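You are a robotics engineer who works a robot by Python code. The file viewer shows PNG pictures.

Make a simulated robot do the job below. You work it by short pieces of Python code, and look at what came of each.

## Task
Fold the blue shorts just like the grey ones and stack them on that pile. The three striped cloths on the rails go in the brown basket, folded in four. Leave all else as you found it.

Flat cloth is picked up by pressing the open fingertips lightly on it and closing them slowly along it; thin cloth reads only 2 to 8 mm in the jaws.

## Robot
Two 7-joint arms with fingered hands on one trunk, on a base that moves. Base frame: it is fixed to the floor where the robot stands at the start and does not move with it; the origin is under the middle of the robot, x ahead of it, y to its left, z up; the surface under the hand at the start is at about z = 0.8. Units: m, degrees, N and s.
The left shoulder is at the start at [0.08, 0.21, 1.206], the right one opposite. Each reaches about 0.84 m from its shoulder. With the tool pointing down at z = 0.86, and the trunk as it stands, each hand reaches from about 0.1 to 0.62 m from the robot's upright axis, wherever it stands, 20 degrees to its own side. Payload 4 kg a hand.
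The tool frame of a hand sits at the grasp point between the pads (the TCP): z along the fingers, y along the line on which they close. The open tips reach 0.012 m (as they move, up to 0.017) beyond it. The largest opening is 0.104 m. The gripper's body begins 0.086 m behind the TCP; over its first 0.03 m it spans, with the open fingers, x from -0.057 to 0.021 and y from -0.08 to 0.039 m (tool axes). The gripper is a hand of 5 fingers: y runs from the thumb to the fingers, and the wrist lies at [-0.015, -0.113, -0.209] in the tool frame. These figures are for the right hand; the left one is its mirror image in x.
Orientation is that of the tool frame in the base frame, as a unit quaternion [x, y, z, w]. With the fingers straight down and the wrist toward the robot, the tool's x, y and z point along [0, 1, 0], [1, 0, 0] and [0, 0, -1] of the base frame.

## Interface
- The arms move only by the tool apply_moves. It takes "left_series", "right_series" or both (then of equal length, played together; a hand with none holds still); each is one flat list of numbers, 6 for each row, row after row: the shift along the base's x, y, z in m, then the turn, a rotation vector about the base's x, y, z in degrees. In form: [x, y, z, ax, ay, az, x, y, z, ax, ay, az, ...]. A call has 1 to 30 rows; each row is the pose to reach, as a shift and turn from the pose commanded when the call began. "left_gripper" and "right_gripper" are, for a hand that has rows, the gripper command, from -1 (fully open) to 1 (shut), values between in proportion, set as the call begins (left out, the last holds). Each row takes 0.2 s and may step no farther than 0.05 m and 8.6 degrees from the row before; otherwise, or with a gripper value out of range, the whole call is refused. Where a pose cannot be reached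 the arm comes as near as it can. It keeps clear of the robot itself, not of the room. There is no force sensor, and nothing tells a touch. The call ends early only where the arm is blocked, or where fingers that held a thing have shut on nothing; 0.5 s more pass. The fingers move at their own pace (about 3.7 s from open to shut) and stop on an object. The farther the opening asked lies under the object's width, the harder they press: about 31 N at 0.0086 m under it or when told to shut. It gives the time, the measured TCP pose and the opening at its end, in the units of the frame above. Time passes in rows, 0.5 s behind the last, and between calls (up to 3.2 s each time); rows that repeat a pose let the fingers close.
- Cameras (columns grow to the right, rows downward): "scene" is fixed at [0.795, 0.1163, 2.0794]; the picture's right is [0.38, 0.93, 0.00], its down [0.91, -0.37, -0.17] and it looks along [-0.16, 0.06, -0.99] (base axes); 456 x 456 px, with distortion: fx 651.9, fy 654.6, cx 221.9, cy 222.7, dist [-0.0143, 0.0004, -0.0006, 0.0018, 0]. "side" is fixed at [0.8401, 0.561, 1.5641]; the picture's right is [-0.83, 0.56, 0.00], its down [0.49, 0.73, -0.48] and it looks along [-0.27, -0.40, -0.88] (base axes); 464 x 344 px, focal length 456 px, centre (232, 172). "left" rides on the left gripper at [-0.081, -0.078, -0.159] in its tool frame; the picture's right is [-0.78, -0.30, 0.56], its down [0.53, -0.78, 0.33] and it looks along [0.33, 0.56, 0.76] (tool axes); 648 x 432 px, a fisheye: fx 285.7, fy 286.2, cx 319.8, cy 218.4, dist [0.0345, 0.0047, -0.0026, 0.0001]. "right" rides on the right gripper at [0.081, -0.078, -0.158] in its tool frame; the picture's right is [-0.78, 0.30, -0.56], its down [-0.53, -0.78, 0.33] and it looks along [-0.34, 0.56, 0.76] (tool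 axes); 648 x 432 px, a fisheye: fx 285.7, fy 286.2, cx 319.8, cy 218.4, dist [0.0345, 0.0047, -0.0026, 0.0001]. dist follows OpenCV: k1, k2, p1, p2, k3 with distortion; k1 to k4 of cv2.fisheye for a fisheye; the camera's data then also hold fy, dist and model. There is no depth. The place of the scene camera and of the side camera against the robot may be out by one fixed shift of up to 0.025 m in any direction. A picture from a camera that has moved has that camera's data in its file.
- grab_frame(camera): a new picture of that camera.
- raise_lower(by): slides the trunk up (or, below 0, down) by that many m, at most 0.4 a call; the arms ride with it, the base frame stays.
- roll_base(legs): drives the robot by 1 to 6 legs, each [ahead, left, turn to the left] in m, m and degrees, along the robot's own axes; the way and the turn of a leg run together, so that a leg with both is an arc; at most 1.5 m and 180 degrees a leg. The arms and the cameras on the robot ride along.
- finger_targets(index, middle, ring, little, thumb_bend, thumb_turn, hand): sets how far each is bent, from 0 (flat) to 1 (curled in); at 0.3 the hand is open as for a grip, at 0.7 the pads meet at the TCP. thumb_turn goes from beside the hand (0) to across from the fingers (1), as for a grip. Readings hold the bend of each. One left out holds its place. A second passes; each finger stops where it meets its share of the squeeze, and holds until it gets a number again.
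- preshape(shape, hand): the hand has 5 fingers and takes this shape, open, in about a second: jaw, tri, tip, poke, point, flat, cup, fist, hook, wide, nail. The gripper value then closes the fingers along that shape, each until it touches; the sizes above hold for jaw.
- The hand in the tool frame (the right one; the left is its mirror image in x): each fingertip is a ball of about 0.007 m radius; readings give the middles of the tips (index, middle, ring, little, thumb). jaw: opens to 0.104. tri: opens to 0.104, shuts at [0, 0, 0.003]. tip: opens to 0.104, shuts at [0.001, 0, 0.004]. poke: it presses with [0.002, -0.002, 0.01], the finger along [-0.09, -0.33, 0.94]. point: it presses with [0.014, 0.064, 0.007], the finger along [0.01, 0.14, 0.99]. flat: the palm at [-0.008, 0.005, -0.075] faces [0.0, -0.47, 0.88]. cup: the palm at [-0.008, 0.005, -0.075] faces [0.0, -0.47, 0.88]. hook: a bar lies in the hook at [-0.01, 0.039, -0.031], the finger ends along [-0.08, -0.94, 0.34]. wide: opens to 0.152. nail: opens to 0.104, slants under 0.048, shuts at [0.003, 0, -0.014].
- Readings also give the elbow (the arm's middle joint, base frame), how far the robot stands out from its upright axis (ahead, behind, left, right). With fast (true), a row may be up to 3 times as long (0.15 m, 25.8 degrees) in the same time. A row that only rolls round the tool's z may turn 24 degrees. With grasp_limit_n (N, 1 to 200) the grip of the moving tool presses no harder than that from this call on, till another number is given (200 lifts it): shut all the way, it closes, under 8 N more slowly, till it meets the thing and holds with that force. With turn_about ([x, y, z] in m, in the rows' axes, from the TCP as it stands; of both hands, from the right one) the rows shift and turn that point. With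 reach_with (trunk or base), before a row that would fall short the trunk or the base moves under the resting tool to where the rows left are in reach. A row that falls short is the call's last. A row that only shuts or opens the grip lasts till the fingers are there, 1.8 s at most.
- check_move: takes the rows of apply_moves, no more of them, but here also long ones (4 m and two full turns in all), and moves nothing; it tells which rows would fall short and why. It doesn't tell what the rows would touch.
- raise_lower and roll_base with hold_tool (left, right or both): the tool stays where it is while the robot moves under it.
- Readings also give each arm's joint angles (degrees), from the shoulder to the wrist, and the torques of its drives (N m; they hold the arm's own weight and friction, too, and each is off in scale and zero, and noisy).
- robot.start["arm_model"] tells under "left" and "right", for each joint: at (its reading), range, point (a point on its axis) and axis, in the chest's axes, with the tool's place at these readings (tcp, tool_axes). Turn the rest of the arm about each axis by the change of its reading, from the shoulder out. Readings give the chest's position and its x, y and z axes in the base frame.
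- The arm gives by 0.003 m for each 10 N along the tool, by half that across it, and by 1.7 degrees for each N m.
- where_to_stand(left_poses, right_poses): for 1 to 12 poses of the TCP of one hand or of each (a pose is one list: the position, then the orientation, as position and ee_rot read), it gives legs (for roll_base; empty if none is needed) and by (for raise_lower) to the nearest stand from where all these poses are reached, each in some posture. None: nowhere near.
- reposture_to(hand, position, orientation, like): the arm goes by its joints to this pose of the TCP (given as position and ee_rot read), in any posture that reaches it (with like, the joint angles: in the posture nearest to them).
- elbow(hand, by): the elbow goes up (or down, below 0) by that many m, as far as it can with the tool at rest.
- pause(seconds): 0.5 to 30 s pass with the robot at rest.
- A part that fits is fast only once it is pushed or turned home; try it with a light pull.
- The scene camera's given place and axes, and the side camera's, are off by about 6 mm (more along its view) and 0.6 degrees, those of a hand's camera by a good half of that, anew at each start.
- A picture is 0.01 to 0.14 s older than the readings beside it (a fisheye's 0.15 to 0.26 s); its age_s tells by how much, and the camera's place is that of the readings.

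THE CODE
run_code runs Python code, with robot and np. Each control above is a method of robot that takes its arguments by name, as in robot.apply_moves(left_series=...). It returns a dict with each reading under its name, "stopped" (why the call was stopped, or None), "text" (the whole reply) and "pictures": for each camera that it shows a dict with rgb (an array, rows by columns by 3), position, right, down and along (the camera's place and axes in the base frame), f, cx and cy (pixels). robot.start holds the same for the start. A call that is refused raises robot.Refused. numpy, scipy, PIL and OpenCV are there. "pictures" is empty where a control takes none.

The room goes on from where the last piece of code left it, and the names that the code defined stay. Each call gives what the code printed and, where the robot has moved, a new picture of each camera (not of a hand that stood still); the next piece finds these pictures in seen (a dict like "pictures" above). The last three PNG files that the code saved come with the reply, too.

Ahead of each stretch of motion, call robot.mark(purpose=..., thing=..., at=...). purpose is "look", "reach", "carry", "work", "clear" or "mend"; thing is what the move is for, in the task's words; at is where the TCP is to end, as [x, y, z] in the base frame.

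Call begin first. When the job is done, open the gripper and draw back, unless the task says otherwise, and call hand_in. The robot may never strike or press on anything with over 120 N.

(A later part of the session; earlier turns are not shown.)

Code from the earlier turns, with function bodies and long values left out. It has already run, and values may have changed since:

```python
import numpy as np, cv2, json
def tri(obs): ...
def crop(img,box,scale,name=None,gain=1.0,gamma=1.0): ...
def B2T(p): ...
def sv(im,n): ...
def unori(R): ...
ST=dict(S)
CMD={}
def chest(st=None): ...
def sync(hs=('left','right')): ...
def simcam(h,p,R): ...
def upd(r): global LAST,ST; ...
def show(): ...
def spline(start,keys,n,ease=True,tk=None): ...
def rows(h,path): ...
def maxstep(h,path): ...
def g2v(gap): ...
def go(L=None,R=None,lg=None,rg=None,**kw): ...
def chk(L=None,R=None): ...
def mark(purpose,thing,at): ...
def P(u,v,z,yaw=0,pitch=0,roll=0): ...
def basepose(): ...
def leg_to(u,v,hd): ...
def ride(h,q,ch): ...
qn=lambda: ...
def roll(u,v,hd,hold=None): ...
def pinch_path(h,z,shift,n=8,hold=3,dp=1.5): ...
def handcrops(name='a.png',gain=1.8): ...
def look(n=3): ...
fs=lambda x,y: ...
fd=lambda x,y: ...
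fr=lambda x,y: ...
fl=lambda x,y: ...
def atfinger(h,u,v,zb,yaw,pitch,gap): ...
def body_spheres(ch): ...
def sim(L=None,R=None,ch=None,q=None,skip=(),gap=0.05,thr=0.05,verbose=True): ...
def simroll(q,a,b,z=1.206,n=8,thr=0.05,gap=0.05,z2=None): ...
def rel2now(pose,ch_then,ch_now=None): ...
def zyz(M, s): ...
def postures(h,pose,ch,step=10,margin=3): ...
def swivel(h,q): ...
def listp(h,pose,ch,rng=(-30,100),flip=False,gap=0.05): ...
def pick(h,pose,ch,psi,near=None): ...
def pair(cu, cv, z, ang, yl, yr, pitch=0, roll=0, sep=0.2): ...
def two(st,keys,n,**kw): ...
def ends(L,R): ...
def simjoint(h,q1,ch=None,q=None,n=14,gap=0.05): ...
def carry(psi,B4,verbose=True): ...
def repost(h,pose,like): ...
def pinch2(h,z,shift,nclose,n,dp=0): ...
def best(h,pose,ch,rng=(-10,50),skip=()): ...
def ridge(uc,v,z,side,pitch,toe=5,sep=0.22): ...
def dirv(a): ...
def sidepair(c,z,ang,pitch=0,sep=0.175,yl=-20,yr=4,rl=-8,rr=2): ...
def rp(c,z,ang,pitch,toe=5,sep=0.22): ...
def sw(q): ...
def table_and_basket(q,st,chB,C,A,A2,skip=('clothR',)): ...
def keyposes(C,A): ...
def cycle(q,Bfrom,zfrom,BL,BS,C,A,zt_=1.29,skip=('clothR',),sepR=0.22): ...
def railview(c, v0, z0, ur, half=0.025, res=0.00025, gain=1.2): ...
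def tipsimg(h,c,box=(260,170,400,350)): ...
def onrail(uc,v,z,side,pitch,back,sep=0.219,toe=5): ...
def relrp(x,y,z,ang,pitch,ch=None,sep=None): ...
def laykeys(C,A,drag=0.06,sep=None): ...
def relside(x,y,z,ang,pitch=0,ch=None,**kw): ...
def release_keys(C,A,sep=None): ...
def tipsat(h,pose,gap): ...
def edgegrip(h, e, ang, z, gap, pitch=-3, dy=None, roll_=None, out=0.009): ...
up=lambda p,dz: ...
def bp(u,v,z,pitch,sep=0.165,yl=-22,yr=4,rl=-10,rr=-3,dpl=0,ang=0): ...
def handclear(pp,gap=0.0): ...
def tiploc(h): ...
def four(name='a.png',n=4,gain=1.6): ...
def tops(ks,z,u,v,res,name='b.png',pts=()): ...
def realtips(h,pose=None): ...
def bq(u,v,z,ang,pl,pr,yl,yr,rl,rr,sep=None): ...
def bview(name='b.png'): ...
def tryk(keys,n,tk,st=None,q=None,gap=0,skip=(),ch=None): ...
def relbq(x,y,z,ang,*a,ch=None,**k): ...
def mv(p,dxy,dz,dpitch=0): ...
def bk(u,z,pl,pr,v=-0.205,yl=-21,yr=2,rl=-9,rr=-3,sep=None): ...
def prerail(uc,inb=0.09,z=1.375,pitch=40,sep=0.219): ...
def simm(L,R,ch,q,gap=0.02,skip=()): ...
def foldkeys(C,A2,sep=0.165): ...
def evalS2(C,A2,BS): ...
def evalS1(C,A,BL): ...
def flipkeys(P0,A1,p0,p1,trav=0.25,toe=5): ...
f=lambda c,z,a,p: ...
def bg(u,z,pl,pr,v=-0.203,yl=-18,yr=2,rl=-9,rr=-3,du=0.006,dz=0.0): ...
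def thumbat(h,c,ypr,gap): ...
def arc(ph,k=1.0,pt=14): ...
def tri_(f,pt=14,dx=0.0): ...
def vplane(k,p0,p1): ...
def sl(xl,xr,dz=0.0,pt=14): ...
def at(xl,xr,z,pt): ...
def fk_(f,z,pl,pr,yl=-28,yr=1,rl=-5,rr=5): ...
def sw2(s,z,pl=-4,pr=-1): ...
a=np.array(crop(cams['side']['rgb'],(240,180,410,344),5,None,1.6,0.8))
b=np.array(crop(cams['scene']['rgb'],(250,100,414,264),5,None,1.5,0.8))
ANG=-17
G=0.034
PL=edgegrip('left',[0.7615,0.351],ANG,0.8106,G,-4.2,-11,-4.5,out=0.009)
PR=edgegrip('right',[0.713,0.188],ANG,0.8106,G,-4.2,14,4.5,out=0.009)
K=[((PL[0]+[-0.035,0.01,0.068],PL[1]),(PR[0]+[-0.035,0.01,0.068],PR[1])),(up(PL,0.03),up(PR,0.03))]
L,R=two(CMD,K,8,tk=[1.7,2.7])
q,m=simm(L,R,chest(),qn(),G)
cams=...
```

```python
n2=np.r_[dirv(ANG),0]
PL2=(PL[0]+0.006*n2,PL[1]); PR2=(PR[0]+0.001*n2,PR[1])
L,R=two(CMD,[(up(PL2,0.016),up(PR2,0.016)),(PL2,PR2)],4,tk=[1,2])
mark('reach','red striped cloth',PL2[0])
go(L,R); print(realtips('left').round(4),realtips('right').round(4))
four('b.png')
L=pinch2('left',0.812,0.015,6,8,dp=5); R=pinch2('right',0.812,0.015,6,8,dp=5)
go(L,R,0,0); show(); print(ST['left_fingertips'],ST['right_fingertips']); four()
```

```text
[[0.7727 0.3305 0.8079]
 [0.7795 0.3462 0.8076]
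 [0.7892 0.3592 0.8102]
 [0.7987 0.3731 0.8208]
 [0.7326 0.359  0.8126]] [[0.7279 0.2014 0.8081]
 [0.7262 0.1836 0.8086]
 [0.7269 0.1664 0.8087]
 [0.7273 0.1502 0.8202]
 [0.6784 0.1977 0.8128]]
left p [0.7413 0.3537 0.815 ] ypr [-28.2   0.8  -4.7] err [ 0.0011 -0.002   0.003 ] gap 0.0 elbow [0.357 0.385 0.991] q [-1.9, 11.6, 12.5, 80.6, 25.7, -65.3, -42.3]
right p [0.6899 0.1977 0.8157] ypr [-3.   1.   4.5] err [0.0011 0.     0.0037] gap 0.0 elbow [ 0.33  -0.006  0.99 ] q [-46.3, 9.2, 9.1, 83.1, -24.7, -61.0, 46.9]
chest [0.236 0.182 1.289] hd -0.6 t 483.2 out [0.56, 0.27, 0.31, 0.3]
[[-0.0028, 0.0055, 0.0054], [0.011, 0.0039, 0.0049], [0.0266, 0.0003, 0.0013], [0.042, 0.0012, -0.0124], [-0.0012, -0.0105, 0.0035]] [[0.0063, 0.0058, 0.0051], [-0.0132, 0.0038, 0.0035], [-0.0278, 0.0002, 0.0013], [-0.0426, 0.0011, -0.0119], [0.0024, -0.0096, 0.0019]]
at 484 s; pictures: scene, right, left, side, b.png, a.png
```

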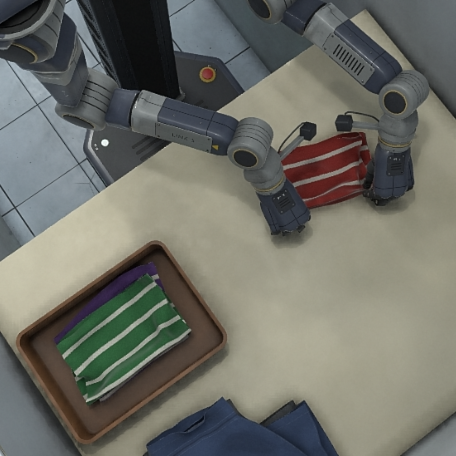

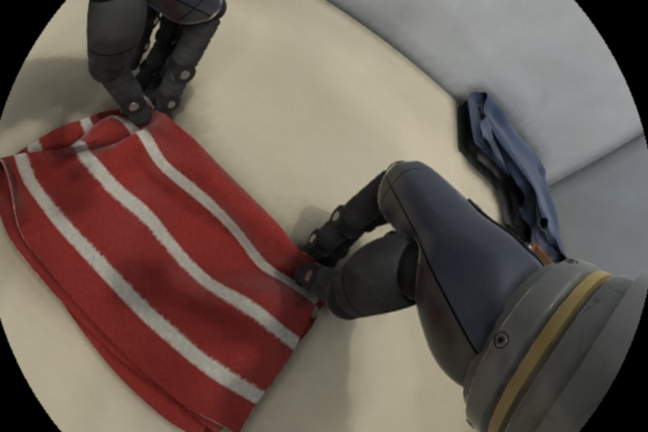

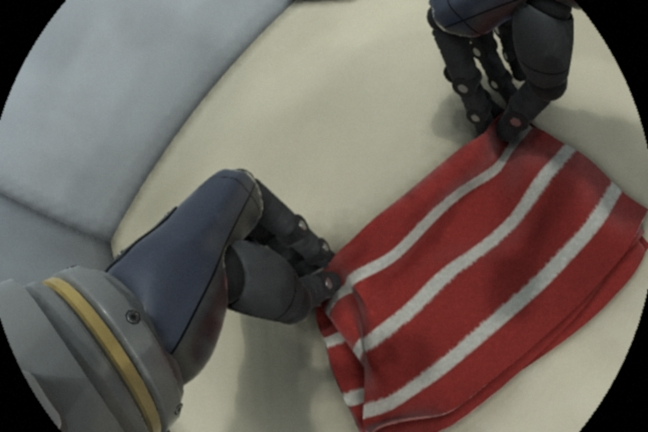

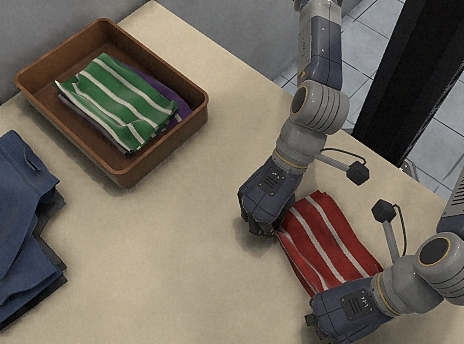

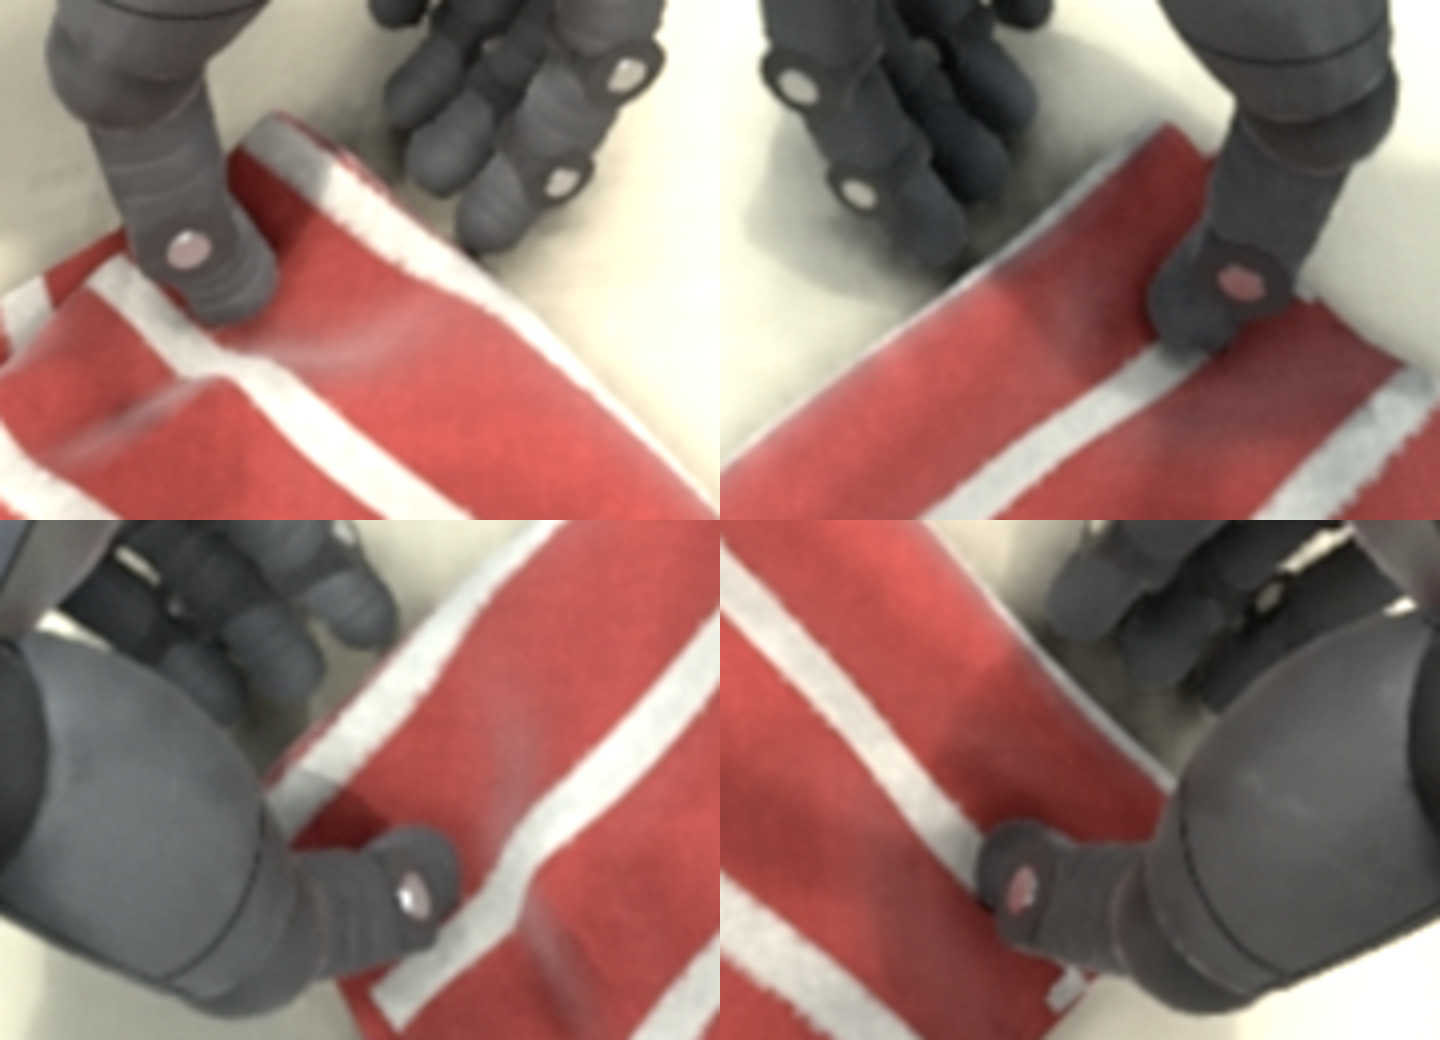

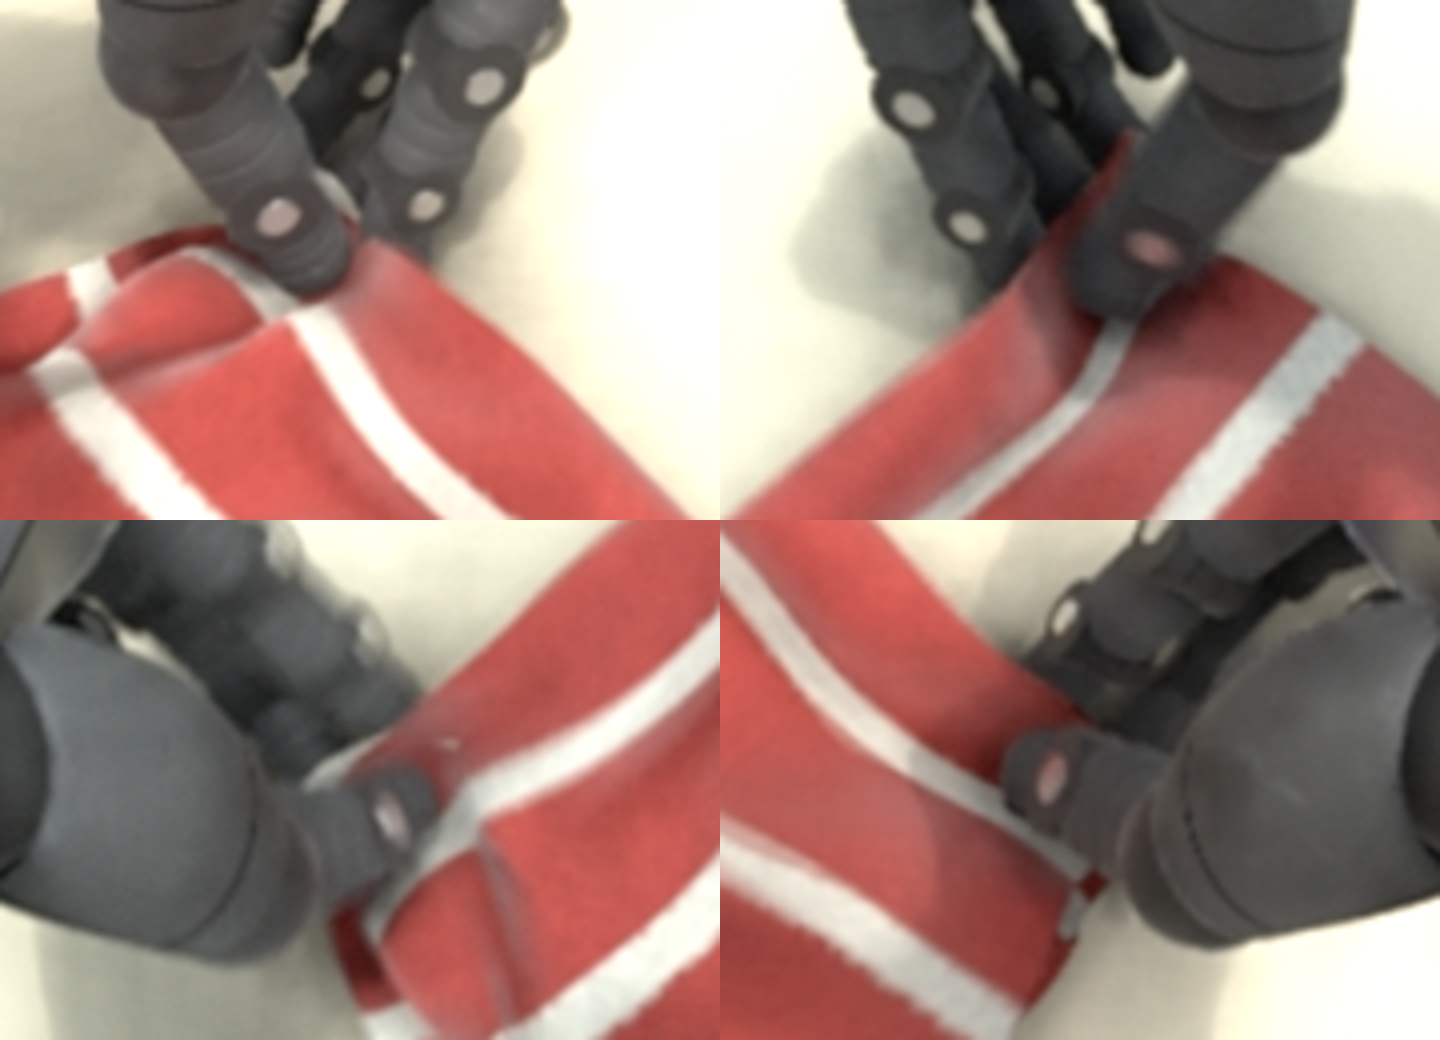

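```python
sync()
K=[(P(0.735,0.354,0.85,-27,3,-4.5),P(0.685,0.198,0.85,-2,5,4.5)),(P(0.712,0.345,0.925,-23,7,-5),P(0.677,0.185,0.92,3,14,4))]
L,R=two(CMD,K,7,tk=[1,2.4]); q,m=simm(L,R,chest(),qn(),0); print(m,maxstep('left',L),maxstep('right',R))
if m['self']>-0.003 and m['ik']<0.003:
    mark('carry','red striped cloth',L[-1][0])
    go(L,R); show(); print(ST['left_fingertips'],ST['right_fingertips']); four()
```

```text
{'ik': 0, 'j6': 75, 'self': 0.013, 'body': 0.123, 'obs': (0.059, 'l:railL:shoulder'), 'j4': 80, 'jl': 39} (np.float64(0.0265), np.float64(2.1)) (np.float64(0.0241), np.float64(3.7))
left p [0.7104 0.3459 0.9218] ypr [-23.    6.7  -4.7] err [-0.0016  0.0009 -0.0032] gap 0.0 elbow [0.326 0.386 0.989] q [-3.1, 5.5, 12.1, 105.7, 24.3, -75.0, -28.9]
right p [0.6757 0.1841 0.9167] ypr [ 3.1 13.6  4. ] err [-0.0013 -0.0009 -0.0033] gap 0.0 elbow [ 0.301 -0.037  0.989] q [-47.3, 1.3, 6.4, 105.1, -28.4, -63.4, 40.8]
chest [0.236 0.183 1.289] hd -0.6 t 485.7 out [0.52, 0.27, 0.3, 0.3]
[[-0.0059, 0.0052, 0.005], [0.0095, 0.0044, 0.0054], [0.0266, 0.0003, 0.0013], [0.042, 0.0012, -0.0124], [-0.0017, -0.0088, 0.0028]] [[0.0078, 0.0057, 0.0046], [-0.0062, 0.0036, 0.0038], [-0.0278, 0.0002, 0.0013], [-0.0426, 0.0011, -0.0119], [0.0042, -0.008, 0.0027]]
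at 486 s; pictures: scene, right, left, side, a.png
```

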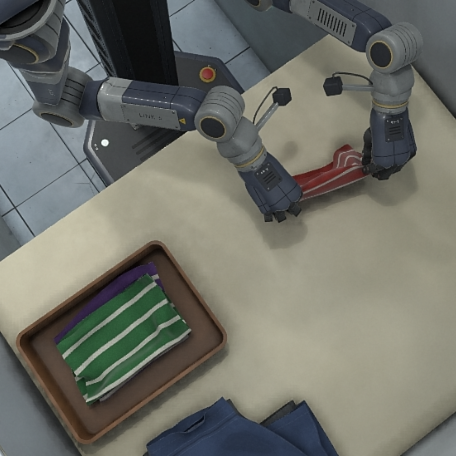

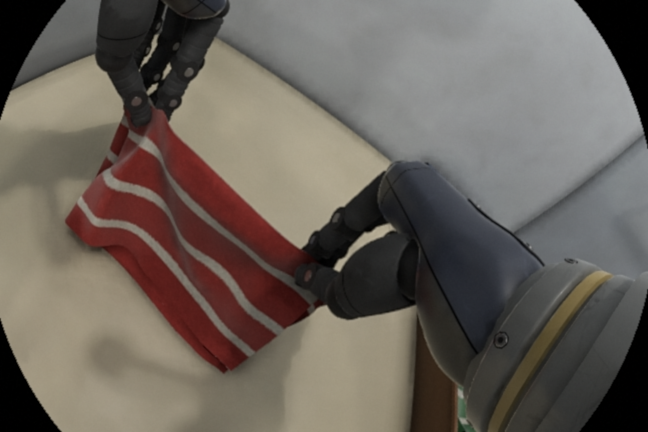

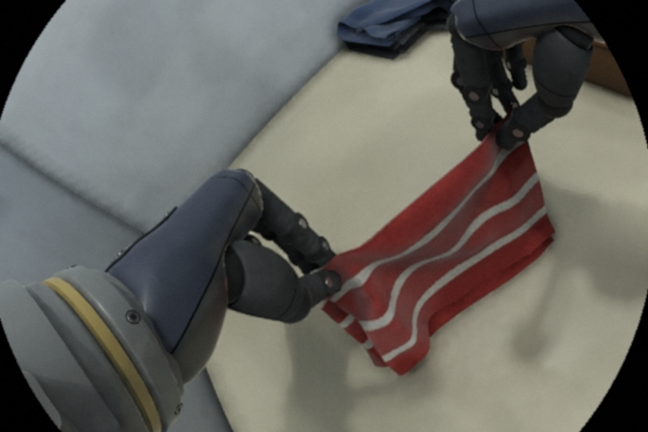

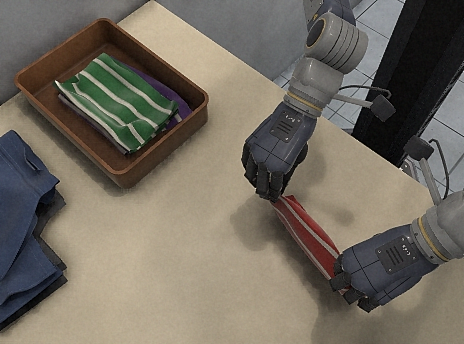

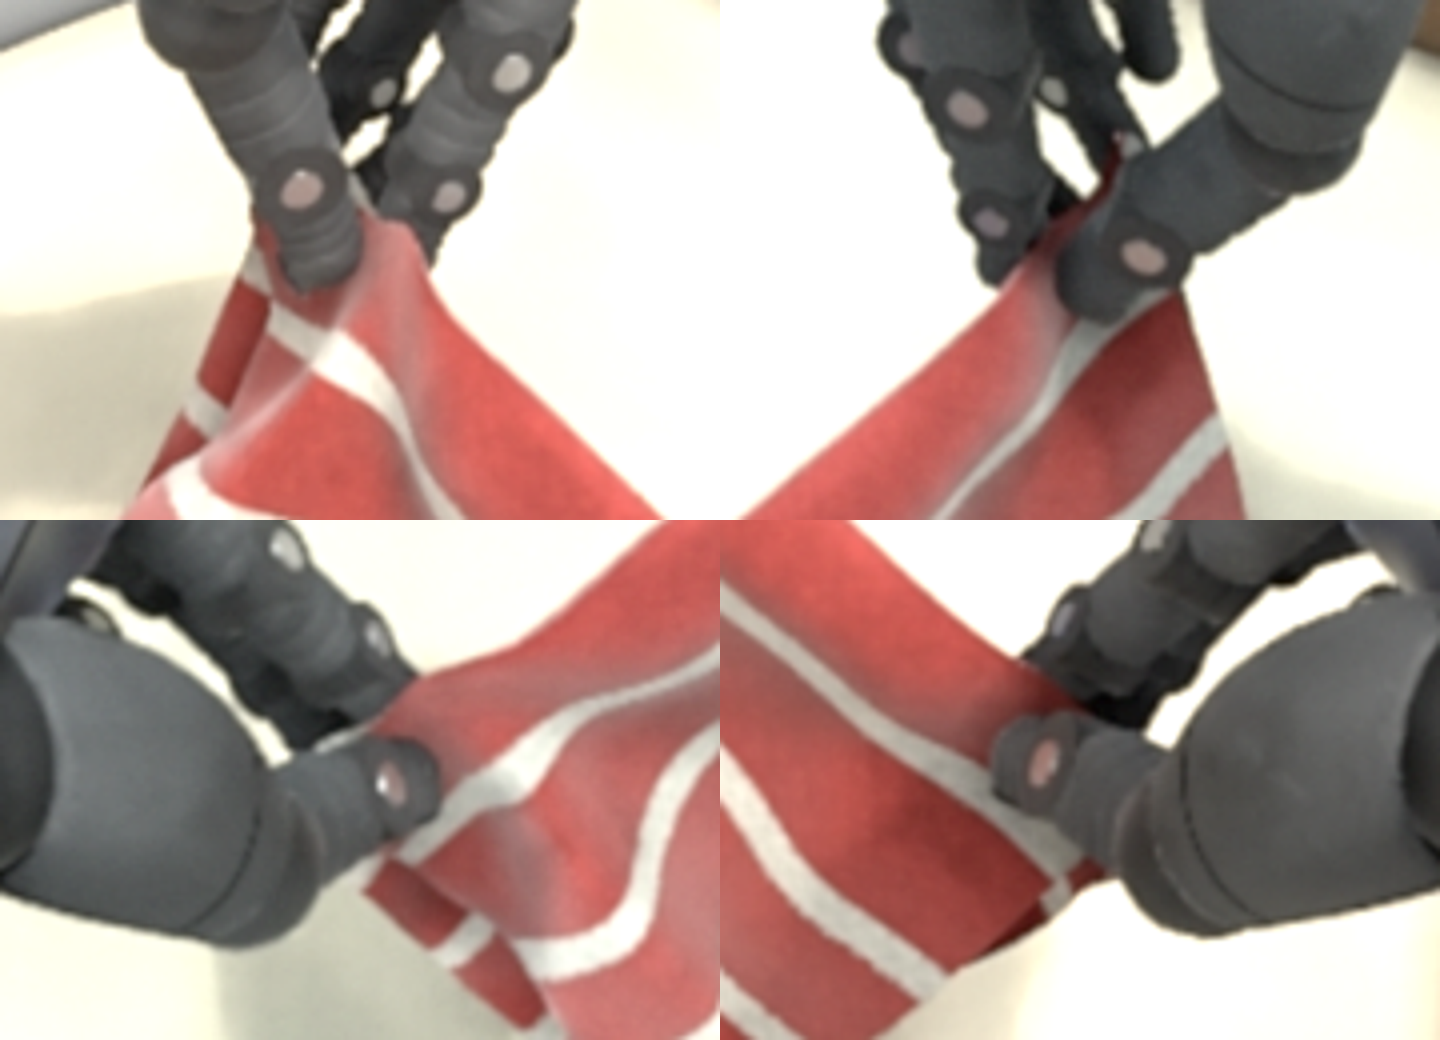

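```python
sync(); SP=0.165
KC=[bg(0.69,1.0,9,22,v=0.17,yl=-20,yr=6,rr=2,rl=-5,dz=0.004),bg(0.67,1.045,10,26,v=-0.02,yl=-19,yr=5,rr=-1,rl=-5,dz=0.004),bg(0.632,1.02,9,28,v=-0.2,yl=-20,rl=-4,dz=0.0)]
L,R=two(CMD,KC,19,tk=[1.3,3.2,4.9]); q,m=simm(L,R,chest(),qn(),0); print(m,maxstep('left',L),maxstep('right',R))
dz=0.012
KL=[bg(0.617,0.965+dz,8,28,rl=-3,yl=-20),bg(0.645,0.93+dz,8,26,rl=-4,yl=-20),bg(0.69,0.90+dz,9,24,rl=-6,yl=-19),bg(0.727,0.868+dz,10,22,rl=-7),bg(0.744,0.838+dz,11,20,rl=-8)]
L2,R2=two(ends(L,R),KL,14,tk=[1.2,2.2,3.2,4.2,5.2]); q2,m2=simm(L2,R2,chest(),q,0); print(m2,q2)
chk(L[1::2]+[L[-1]]+L2,R[1::2]+[R[-1]]+R2)
if m['self']>-0.003 and m['ik']<0.003 and m['obs'][0]>0.005:
    mark('carry','red striped cloth',KL[-1][0][0])
    go(L,R); show(); cams=bview(); four()
```

```text
{'ik': 0, 'j6': 95, 'self': 0.025, 'body': 0.092, 'obs': (0.041, 'r:wallR:wrist'), 'j4': 66, 'jl': 15} (np.float64(0.0444), np.float64(0.8)) (np.float64(0.0444), np.float64(2.0))
{'ik': 0, 'j6': 95, 'self': 0.015, 'body': 0.133, 'obs': (0.012, 'l:bF:fing'), 'j4': 21, 'jl': 19} {'left': array([-50.07960274,  53.1928832 , -17.20311722,  21.46042397,
       -25.66307239, -36.53072922,  65.87253951]), 'right': array([  5.39374507,  24.98545274,  61.30913392,  72.60959216,
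        33.58714467, -64.43452471, -81.41029986])}
check: every row is in reach
left p [ 0.6378 -0.1195  1.0205] ypr [-19.8   9.4  -4.1] err [-0.0002 -0.002   0.0005] gap 0.0 elbow [0.431 0.217 1.072] q [-57.3, 47.5, -14.5, 66.9, -21.8, -79.7, 49.7]
right p [ 0.6264 -0.2844  1.0198] ypr [ 2.  28.  -2.9] err [ 0.0004 -0.0019 -0.0002] gap 0.0 elbow [ 0.416 -0.031  1.007] q [10.8, 21.4, 66.4, 108.3, 43.9, -96.8, -67.9]
chest [0.237 0.18  1.289] hd -0.6 t 490.0 out [0.45, 0.27, 0.3, 0.52]
at 490 s; pictures: scene, right, left, side, b.png, a.png
```

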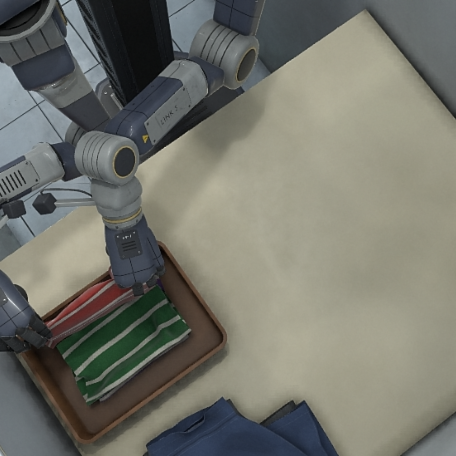

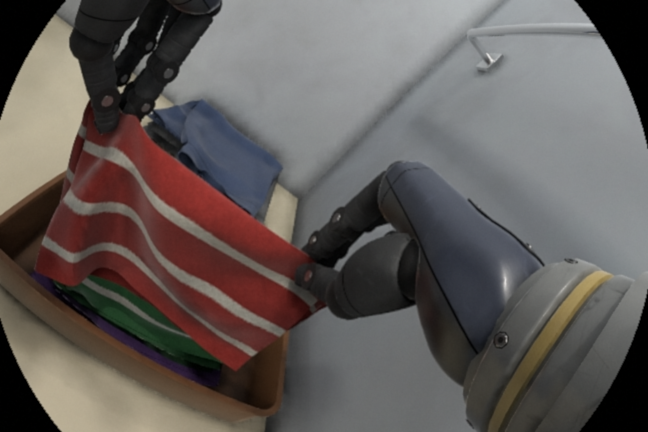

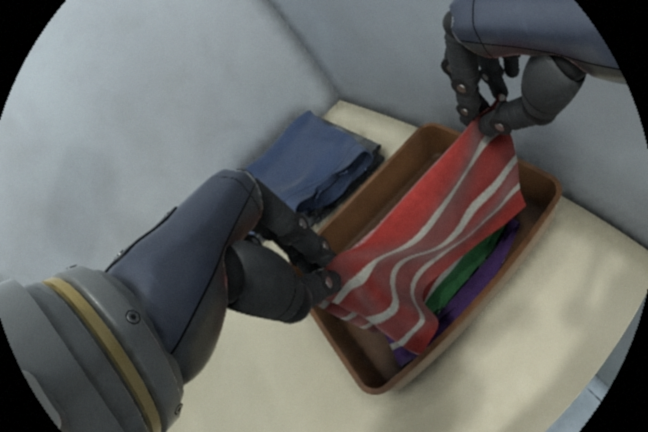

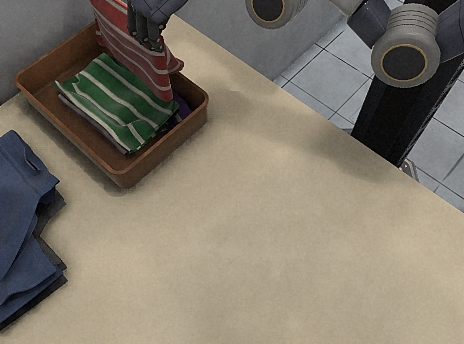

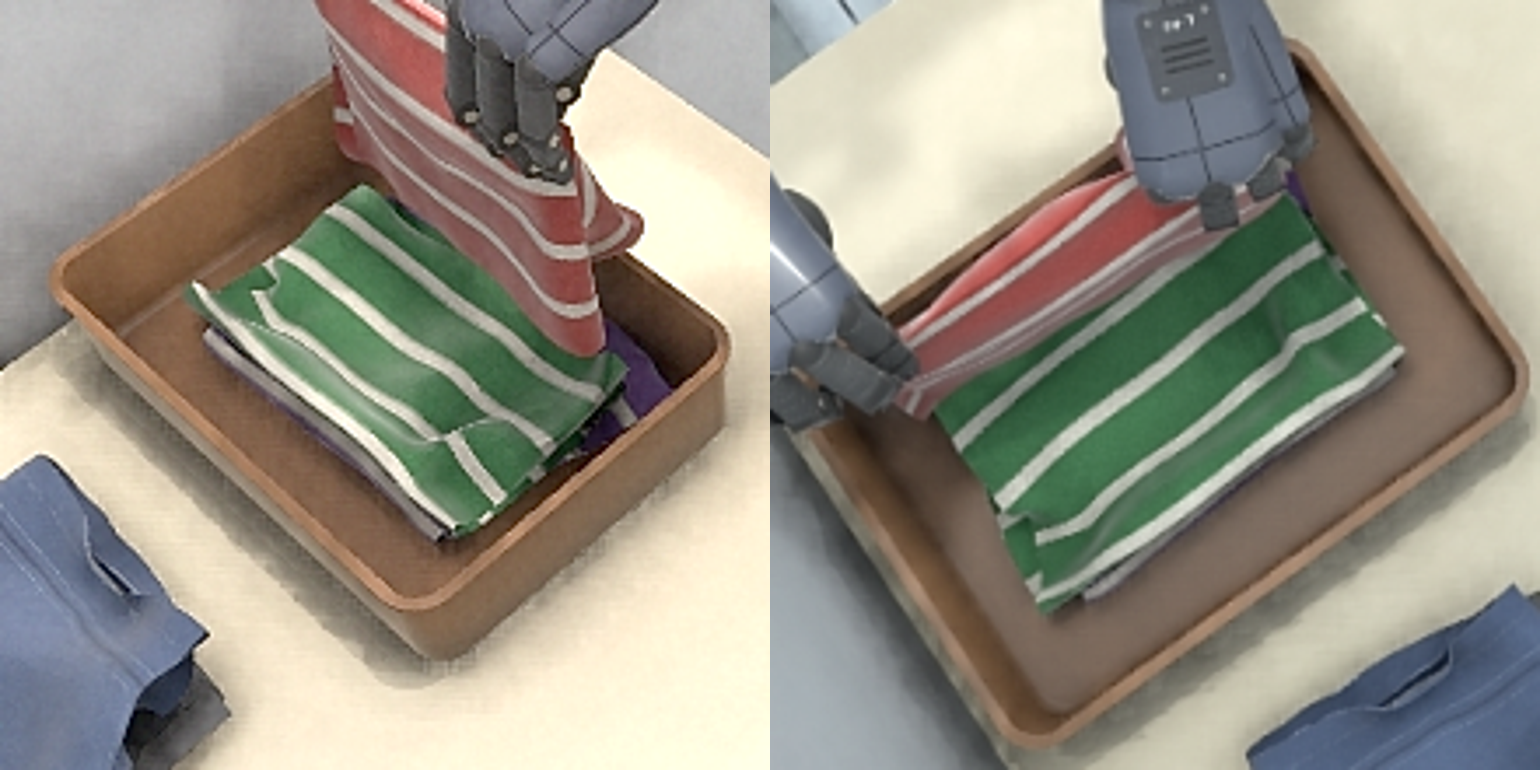

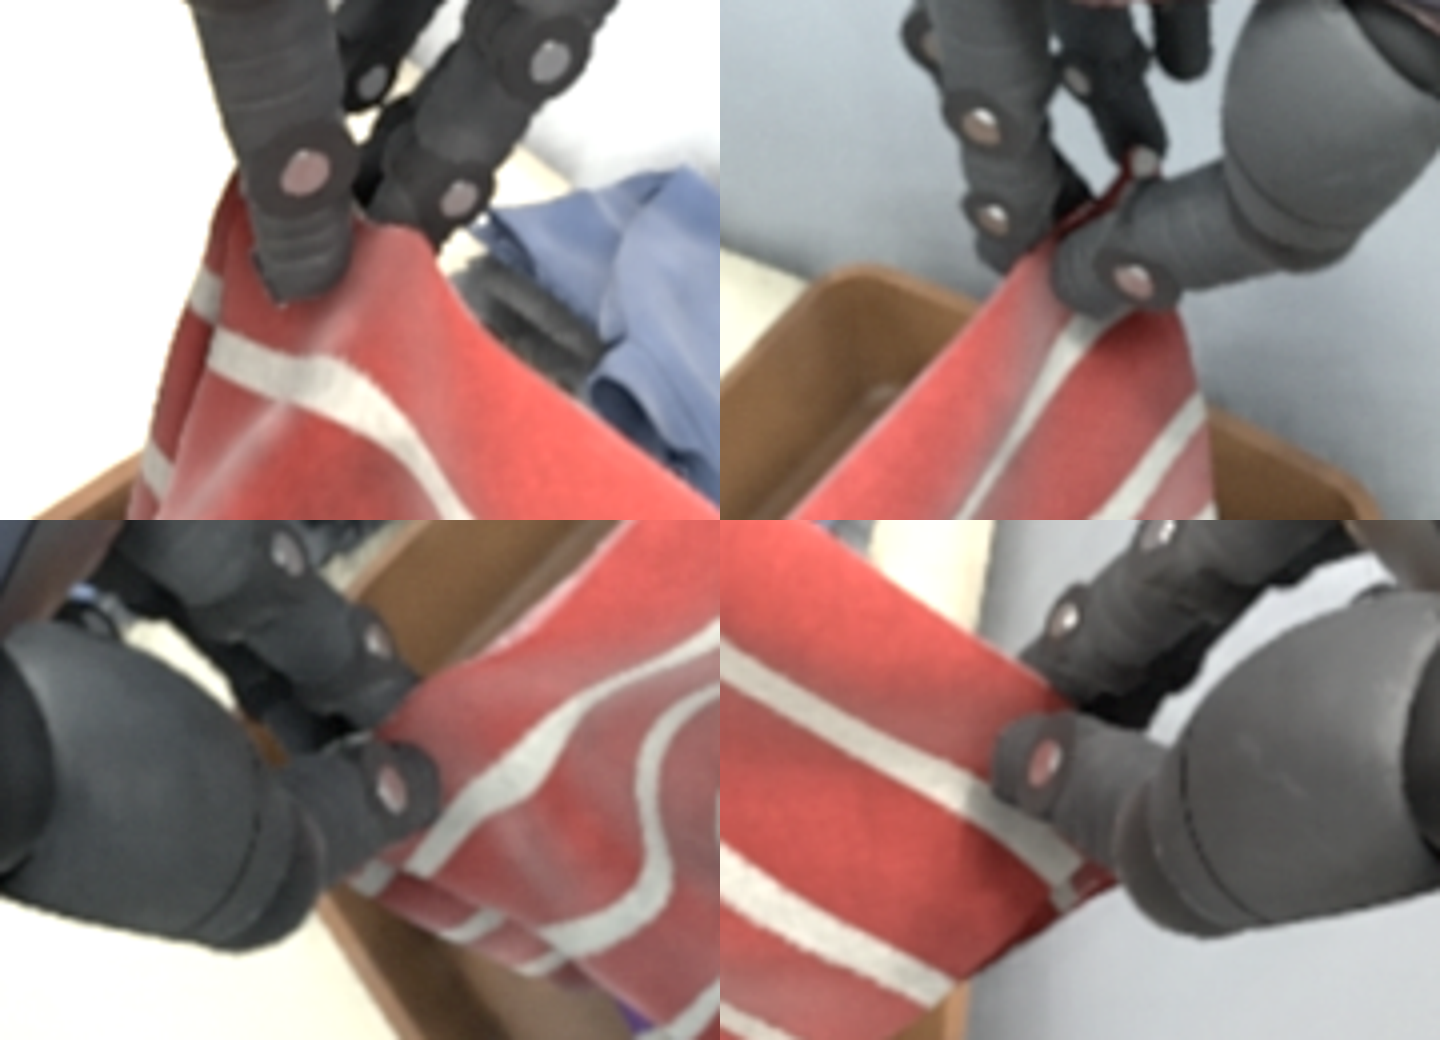

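```python
KL=[bg(0.626,0.972,8,28,rl=-3,yl=-20),bg(0.652,0.941,8,26,rl=-4,yl=-20),bg(0.695,0.911,9,24,rl=-6,yl=-19),bg(0.731,0.88,10,22,rl=-7),bg(0.748,0.851,11,20,rl=-8)]
L,R=two(CMD,KL,14,tk=[1.2,2.2,3.2,4.2,5.2]); q,m=simm(L,R,chest(),qn(),0); print(m,maxstep('left',L),maxstep('right',R))
if m['self']>-0.003 and m['ik']<0.003 and m['obs'][0]>0.005:
    mark('carry','red striped cloth',KL[-1][0][0])
    go(L,R); show(); cams=bview(); four()
```

```text
{'ik': 0, 'j6': 95, 'self': 0.015, 'body': 0.134, 'obs': (0.01, 'l:bF:fing'), 'j4': 21, 'jl': 19} (np.float64(0.0318), np.float64(1.4)) (np.float64(0.0318), np.float64(1.2))
left p [ 0.7549 -0.122   0.8513] ypr [-17.9  11.2  -7.8] err [ 0.0009 -0.0015  0.0003] gap 0.0 elbow [0.465 0.215 1.095] q [-50.5, 53.5, -14.9, 21.3, -27.6, -36.5, 65.5]
right p [ 0.7422 -0.2864  0.8502] ypr [ 2.1 20.3 -3.2] err [ 0.0002 -0.0009 -0.0008] gap 0.0 elbow [ 0.432 -0.023  1.014] q [5.0, 25.3, 61.9, 72.7, 33.7, -64.3, -81.8]
chest [0.237 0.18  1.289] hd -0.6 t 493.7 out [0.57, 0.27, 0.3, 0.52]
at 494 s; pictures: scene, right, left, side, b.png, a.png
```

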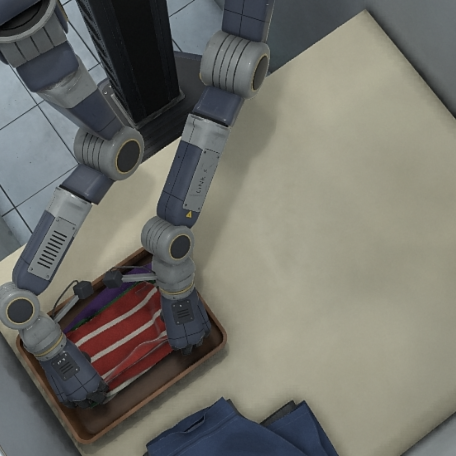

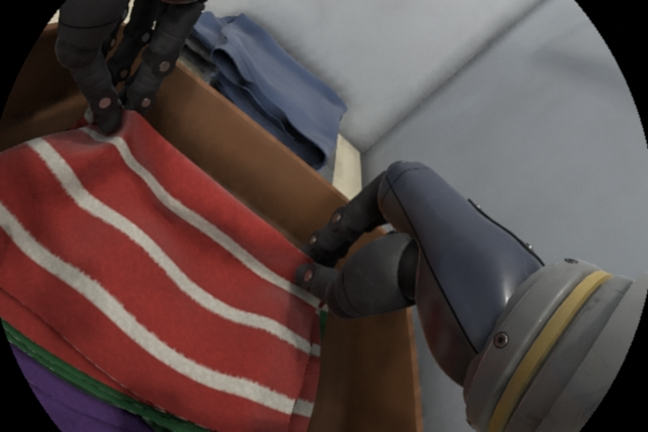

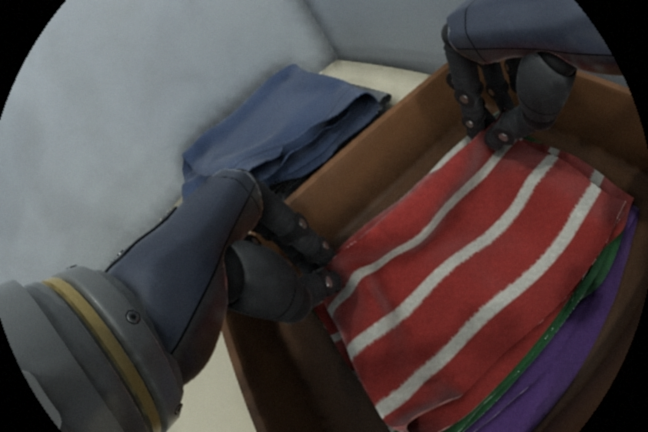

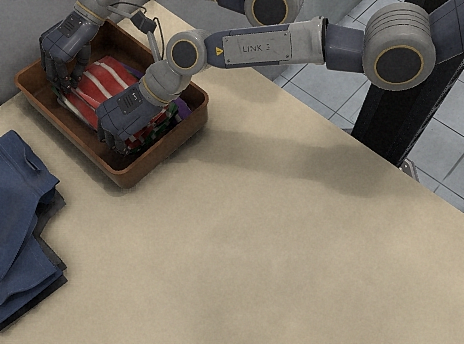

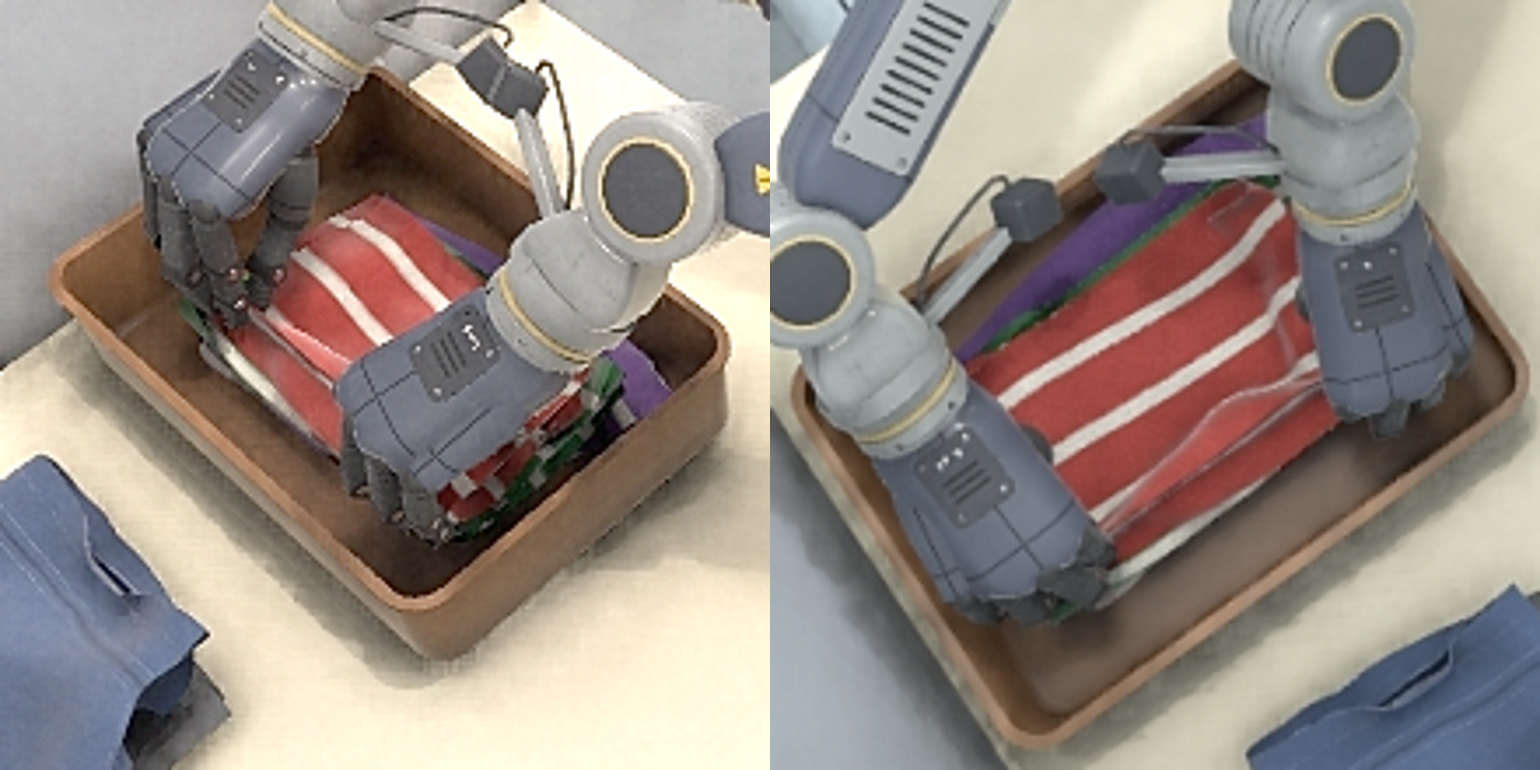

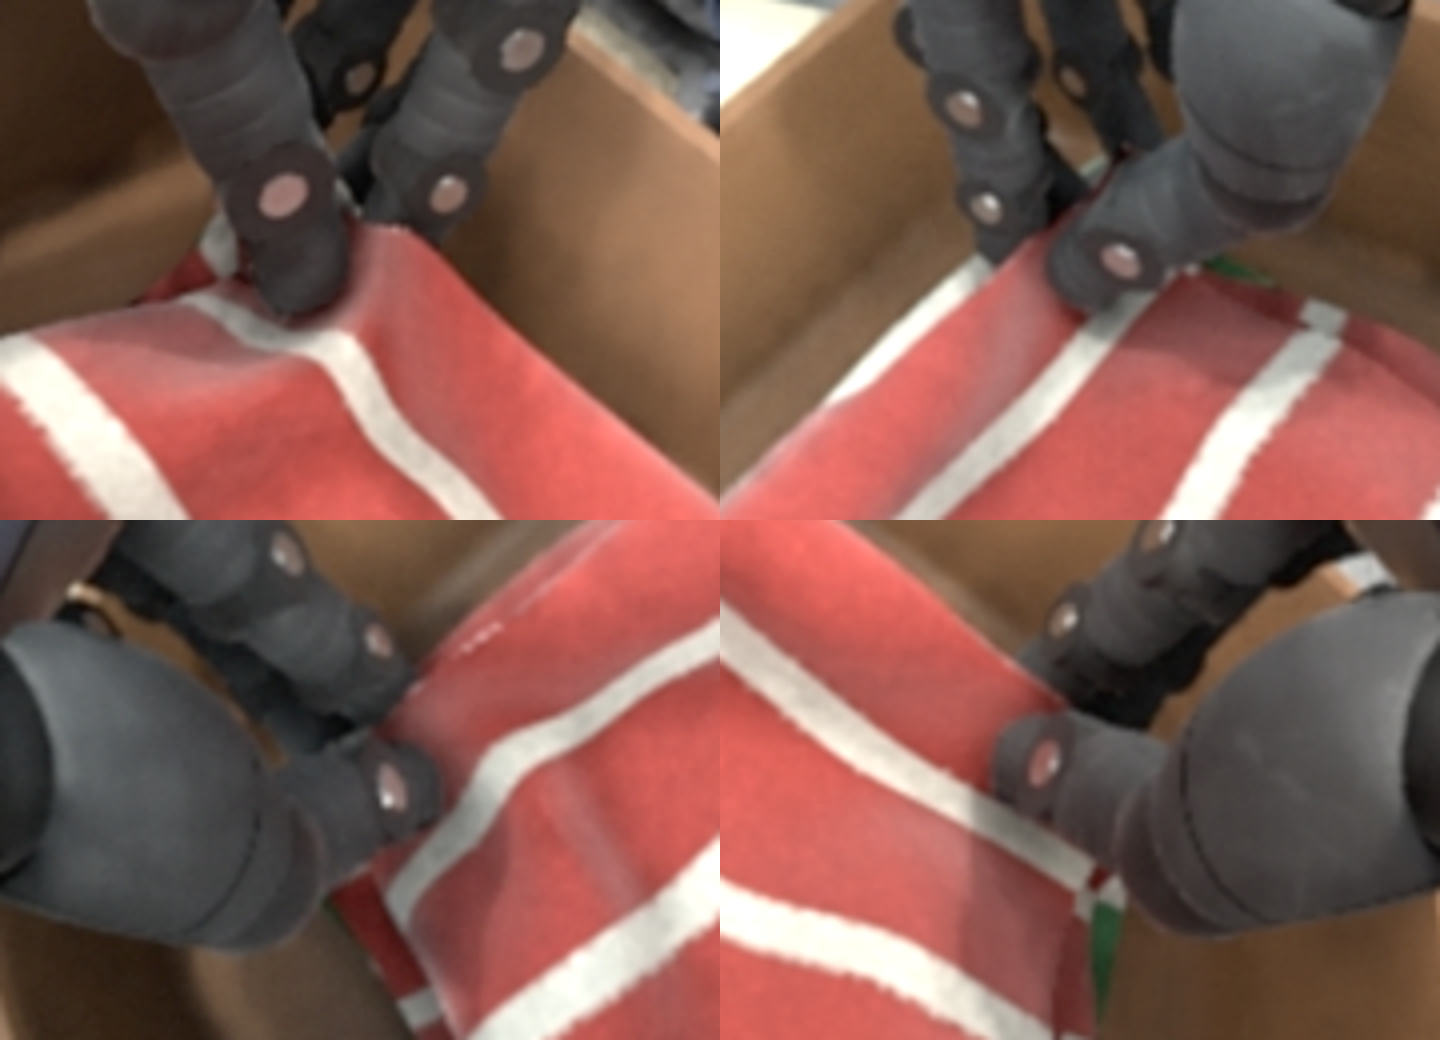

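```python
KR=[bg(0.750,0.853,14,21),bg(0.757,0.861,20,26),bg(0.765,0.897,20,27),bg(0.745,0.97,16,26,v=-0.19)]
L,R=two(CMD,KR,10,tk=[2,3.5,4.6,6]); q,m=simm(L,R,chest(),qn(),0.022); print(m,maxstep('left',L),maxstep('right',R))
if m['self']>-0.003 and m['ik']<0.003 and m['obs'][0]>0.002:
    mark('clear','red striped cloth',L[-1][0])
    go(L,R,0.022,0.022); show(); cams=bview()
```

```text
{'ik': 0, 'j6': 76, 'self': 0.015, 'body': 0.161, 'obs': (0.007, 'l:bF:fing'), 'j4': 22, 'jl': 20} (np.float64(0.0324), np.float64(3.7)) (np.float64(0.0324), np.float64(3.1))
left p [ 0.7516 -0.1066  0.9702] ypr [-17.9  16.   -8.9] err [0.0006 0.0009 0.0002] gap 0.0222 elbow [0.46  0.244 1.068] q [-46.5, 46.6, -14.8, 53.9, -21.0, -54.7, 51.0]
right p [ 0.7395 -0.2724  0.9703] ypr [ 1.7 26.3 -2.8] err [0.0005 0.0001 0.0003] gap 0.0235 elbow [ 0.439 -0.015  1.017] q [1.1, 26.7, 61.7, 92.4, 33.3, -76.3, -68.7]
chest [0.237 0.18  1.289] hd -0.6 t 496.7 out [0.57, 0.27, 0.3, 0.51]
at 497 s; pictures: scene, right, left, side, b.png
```

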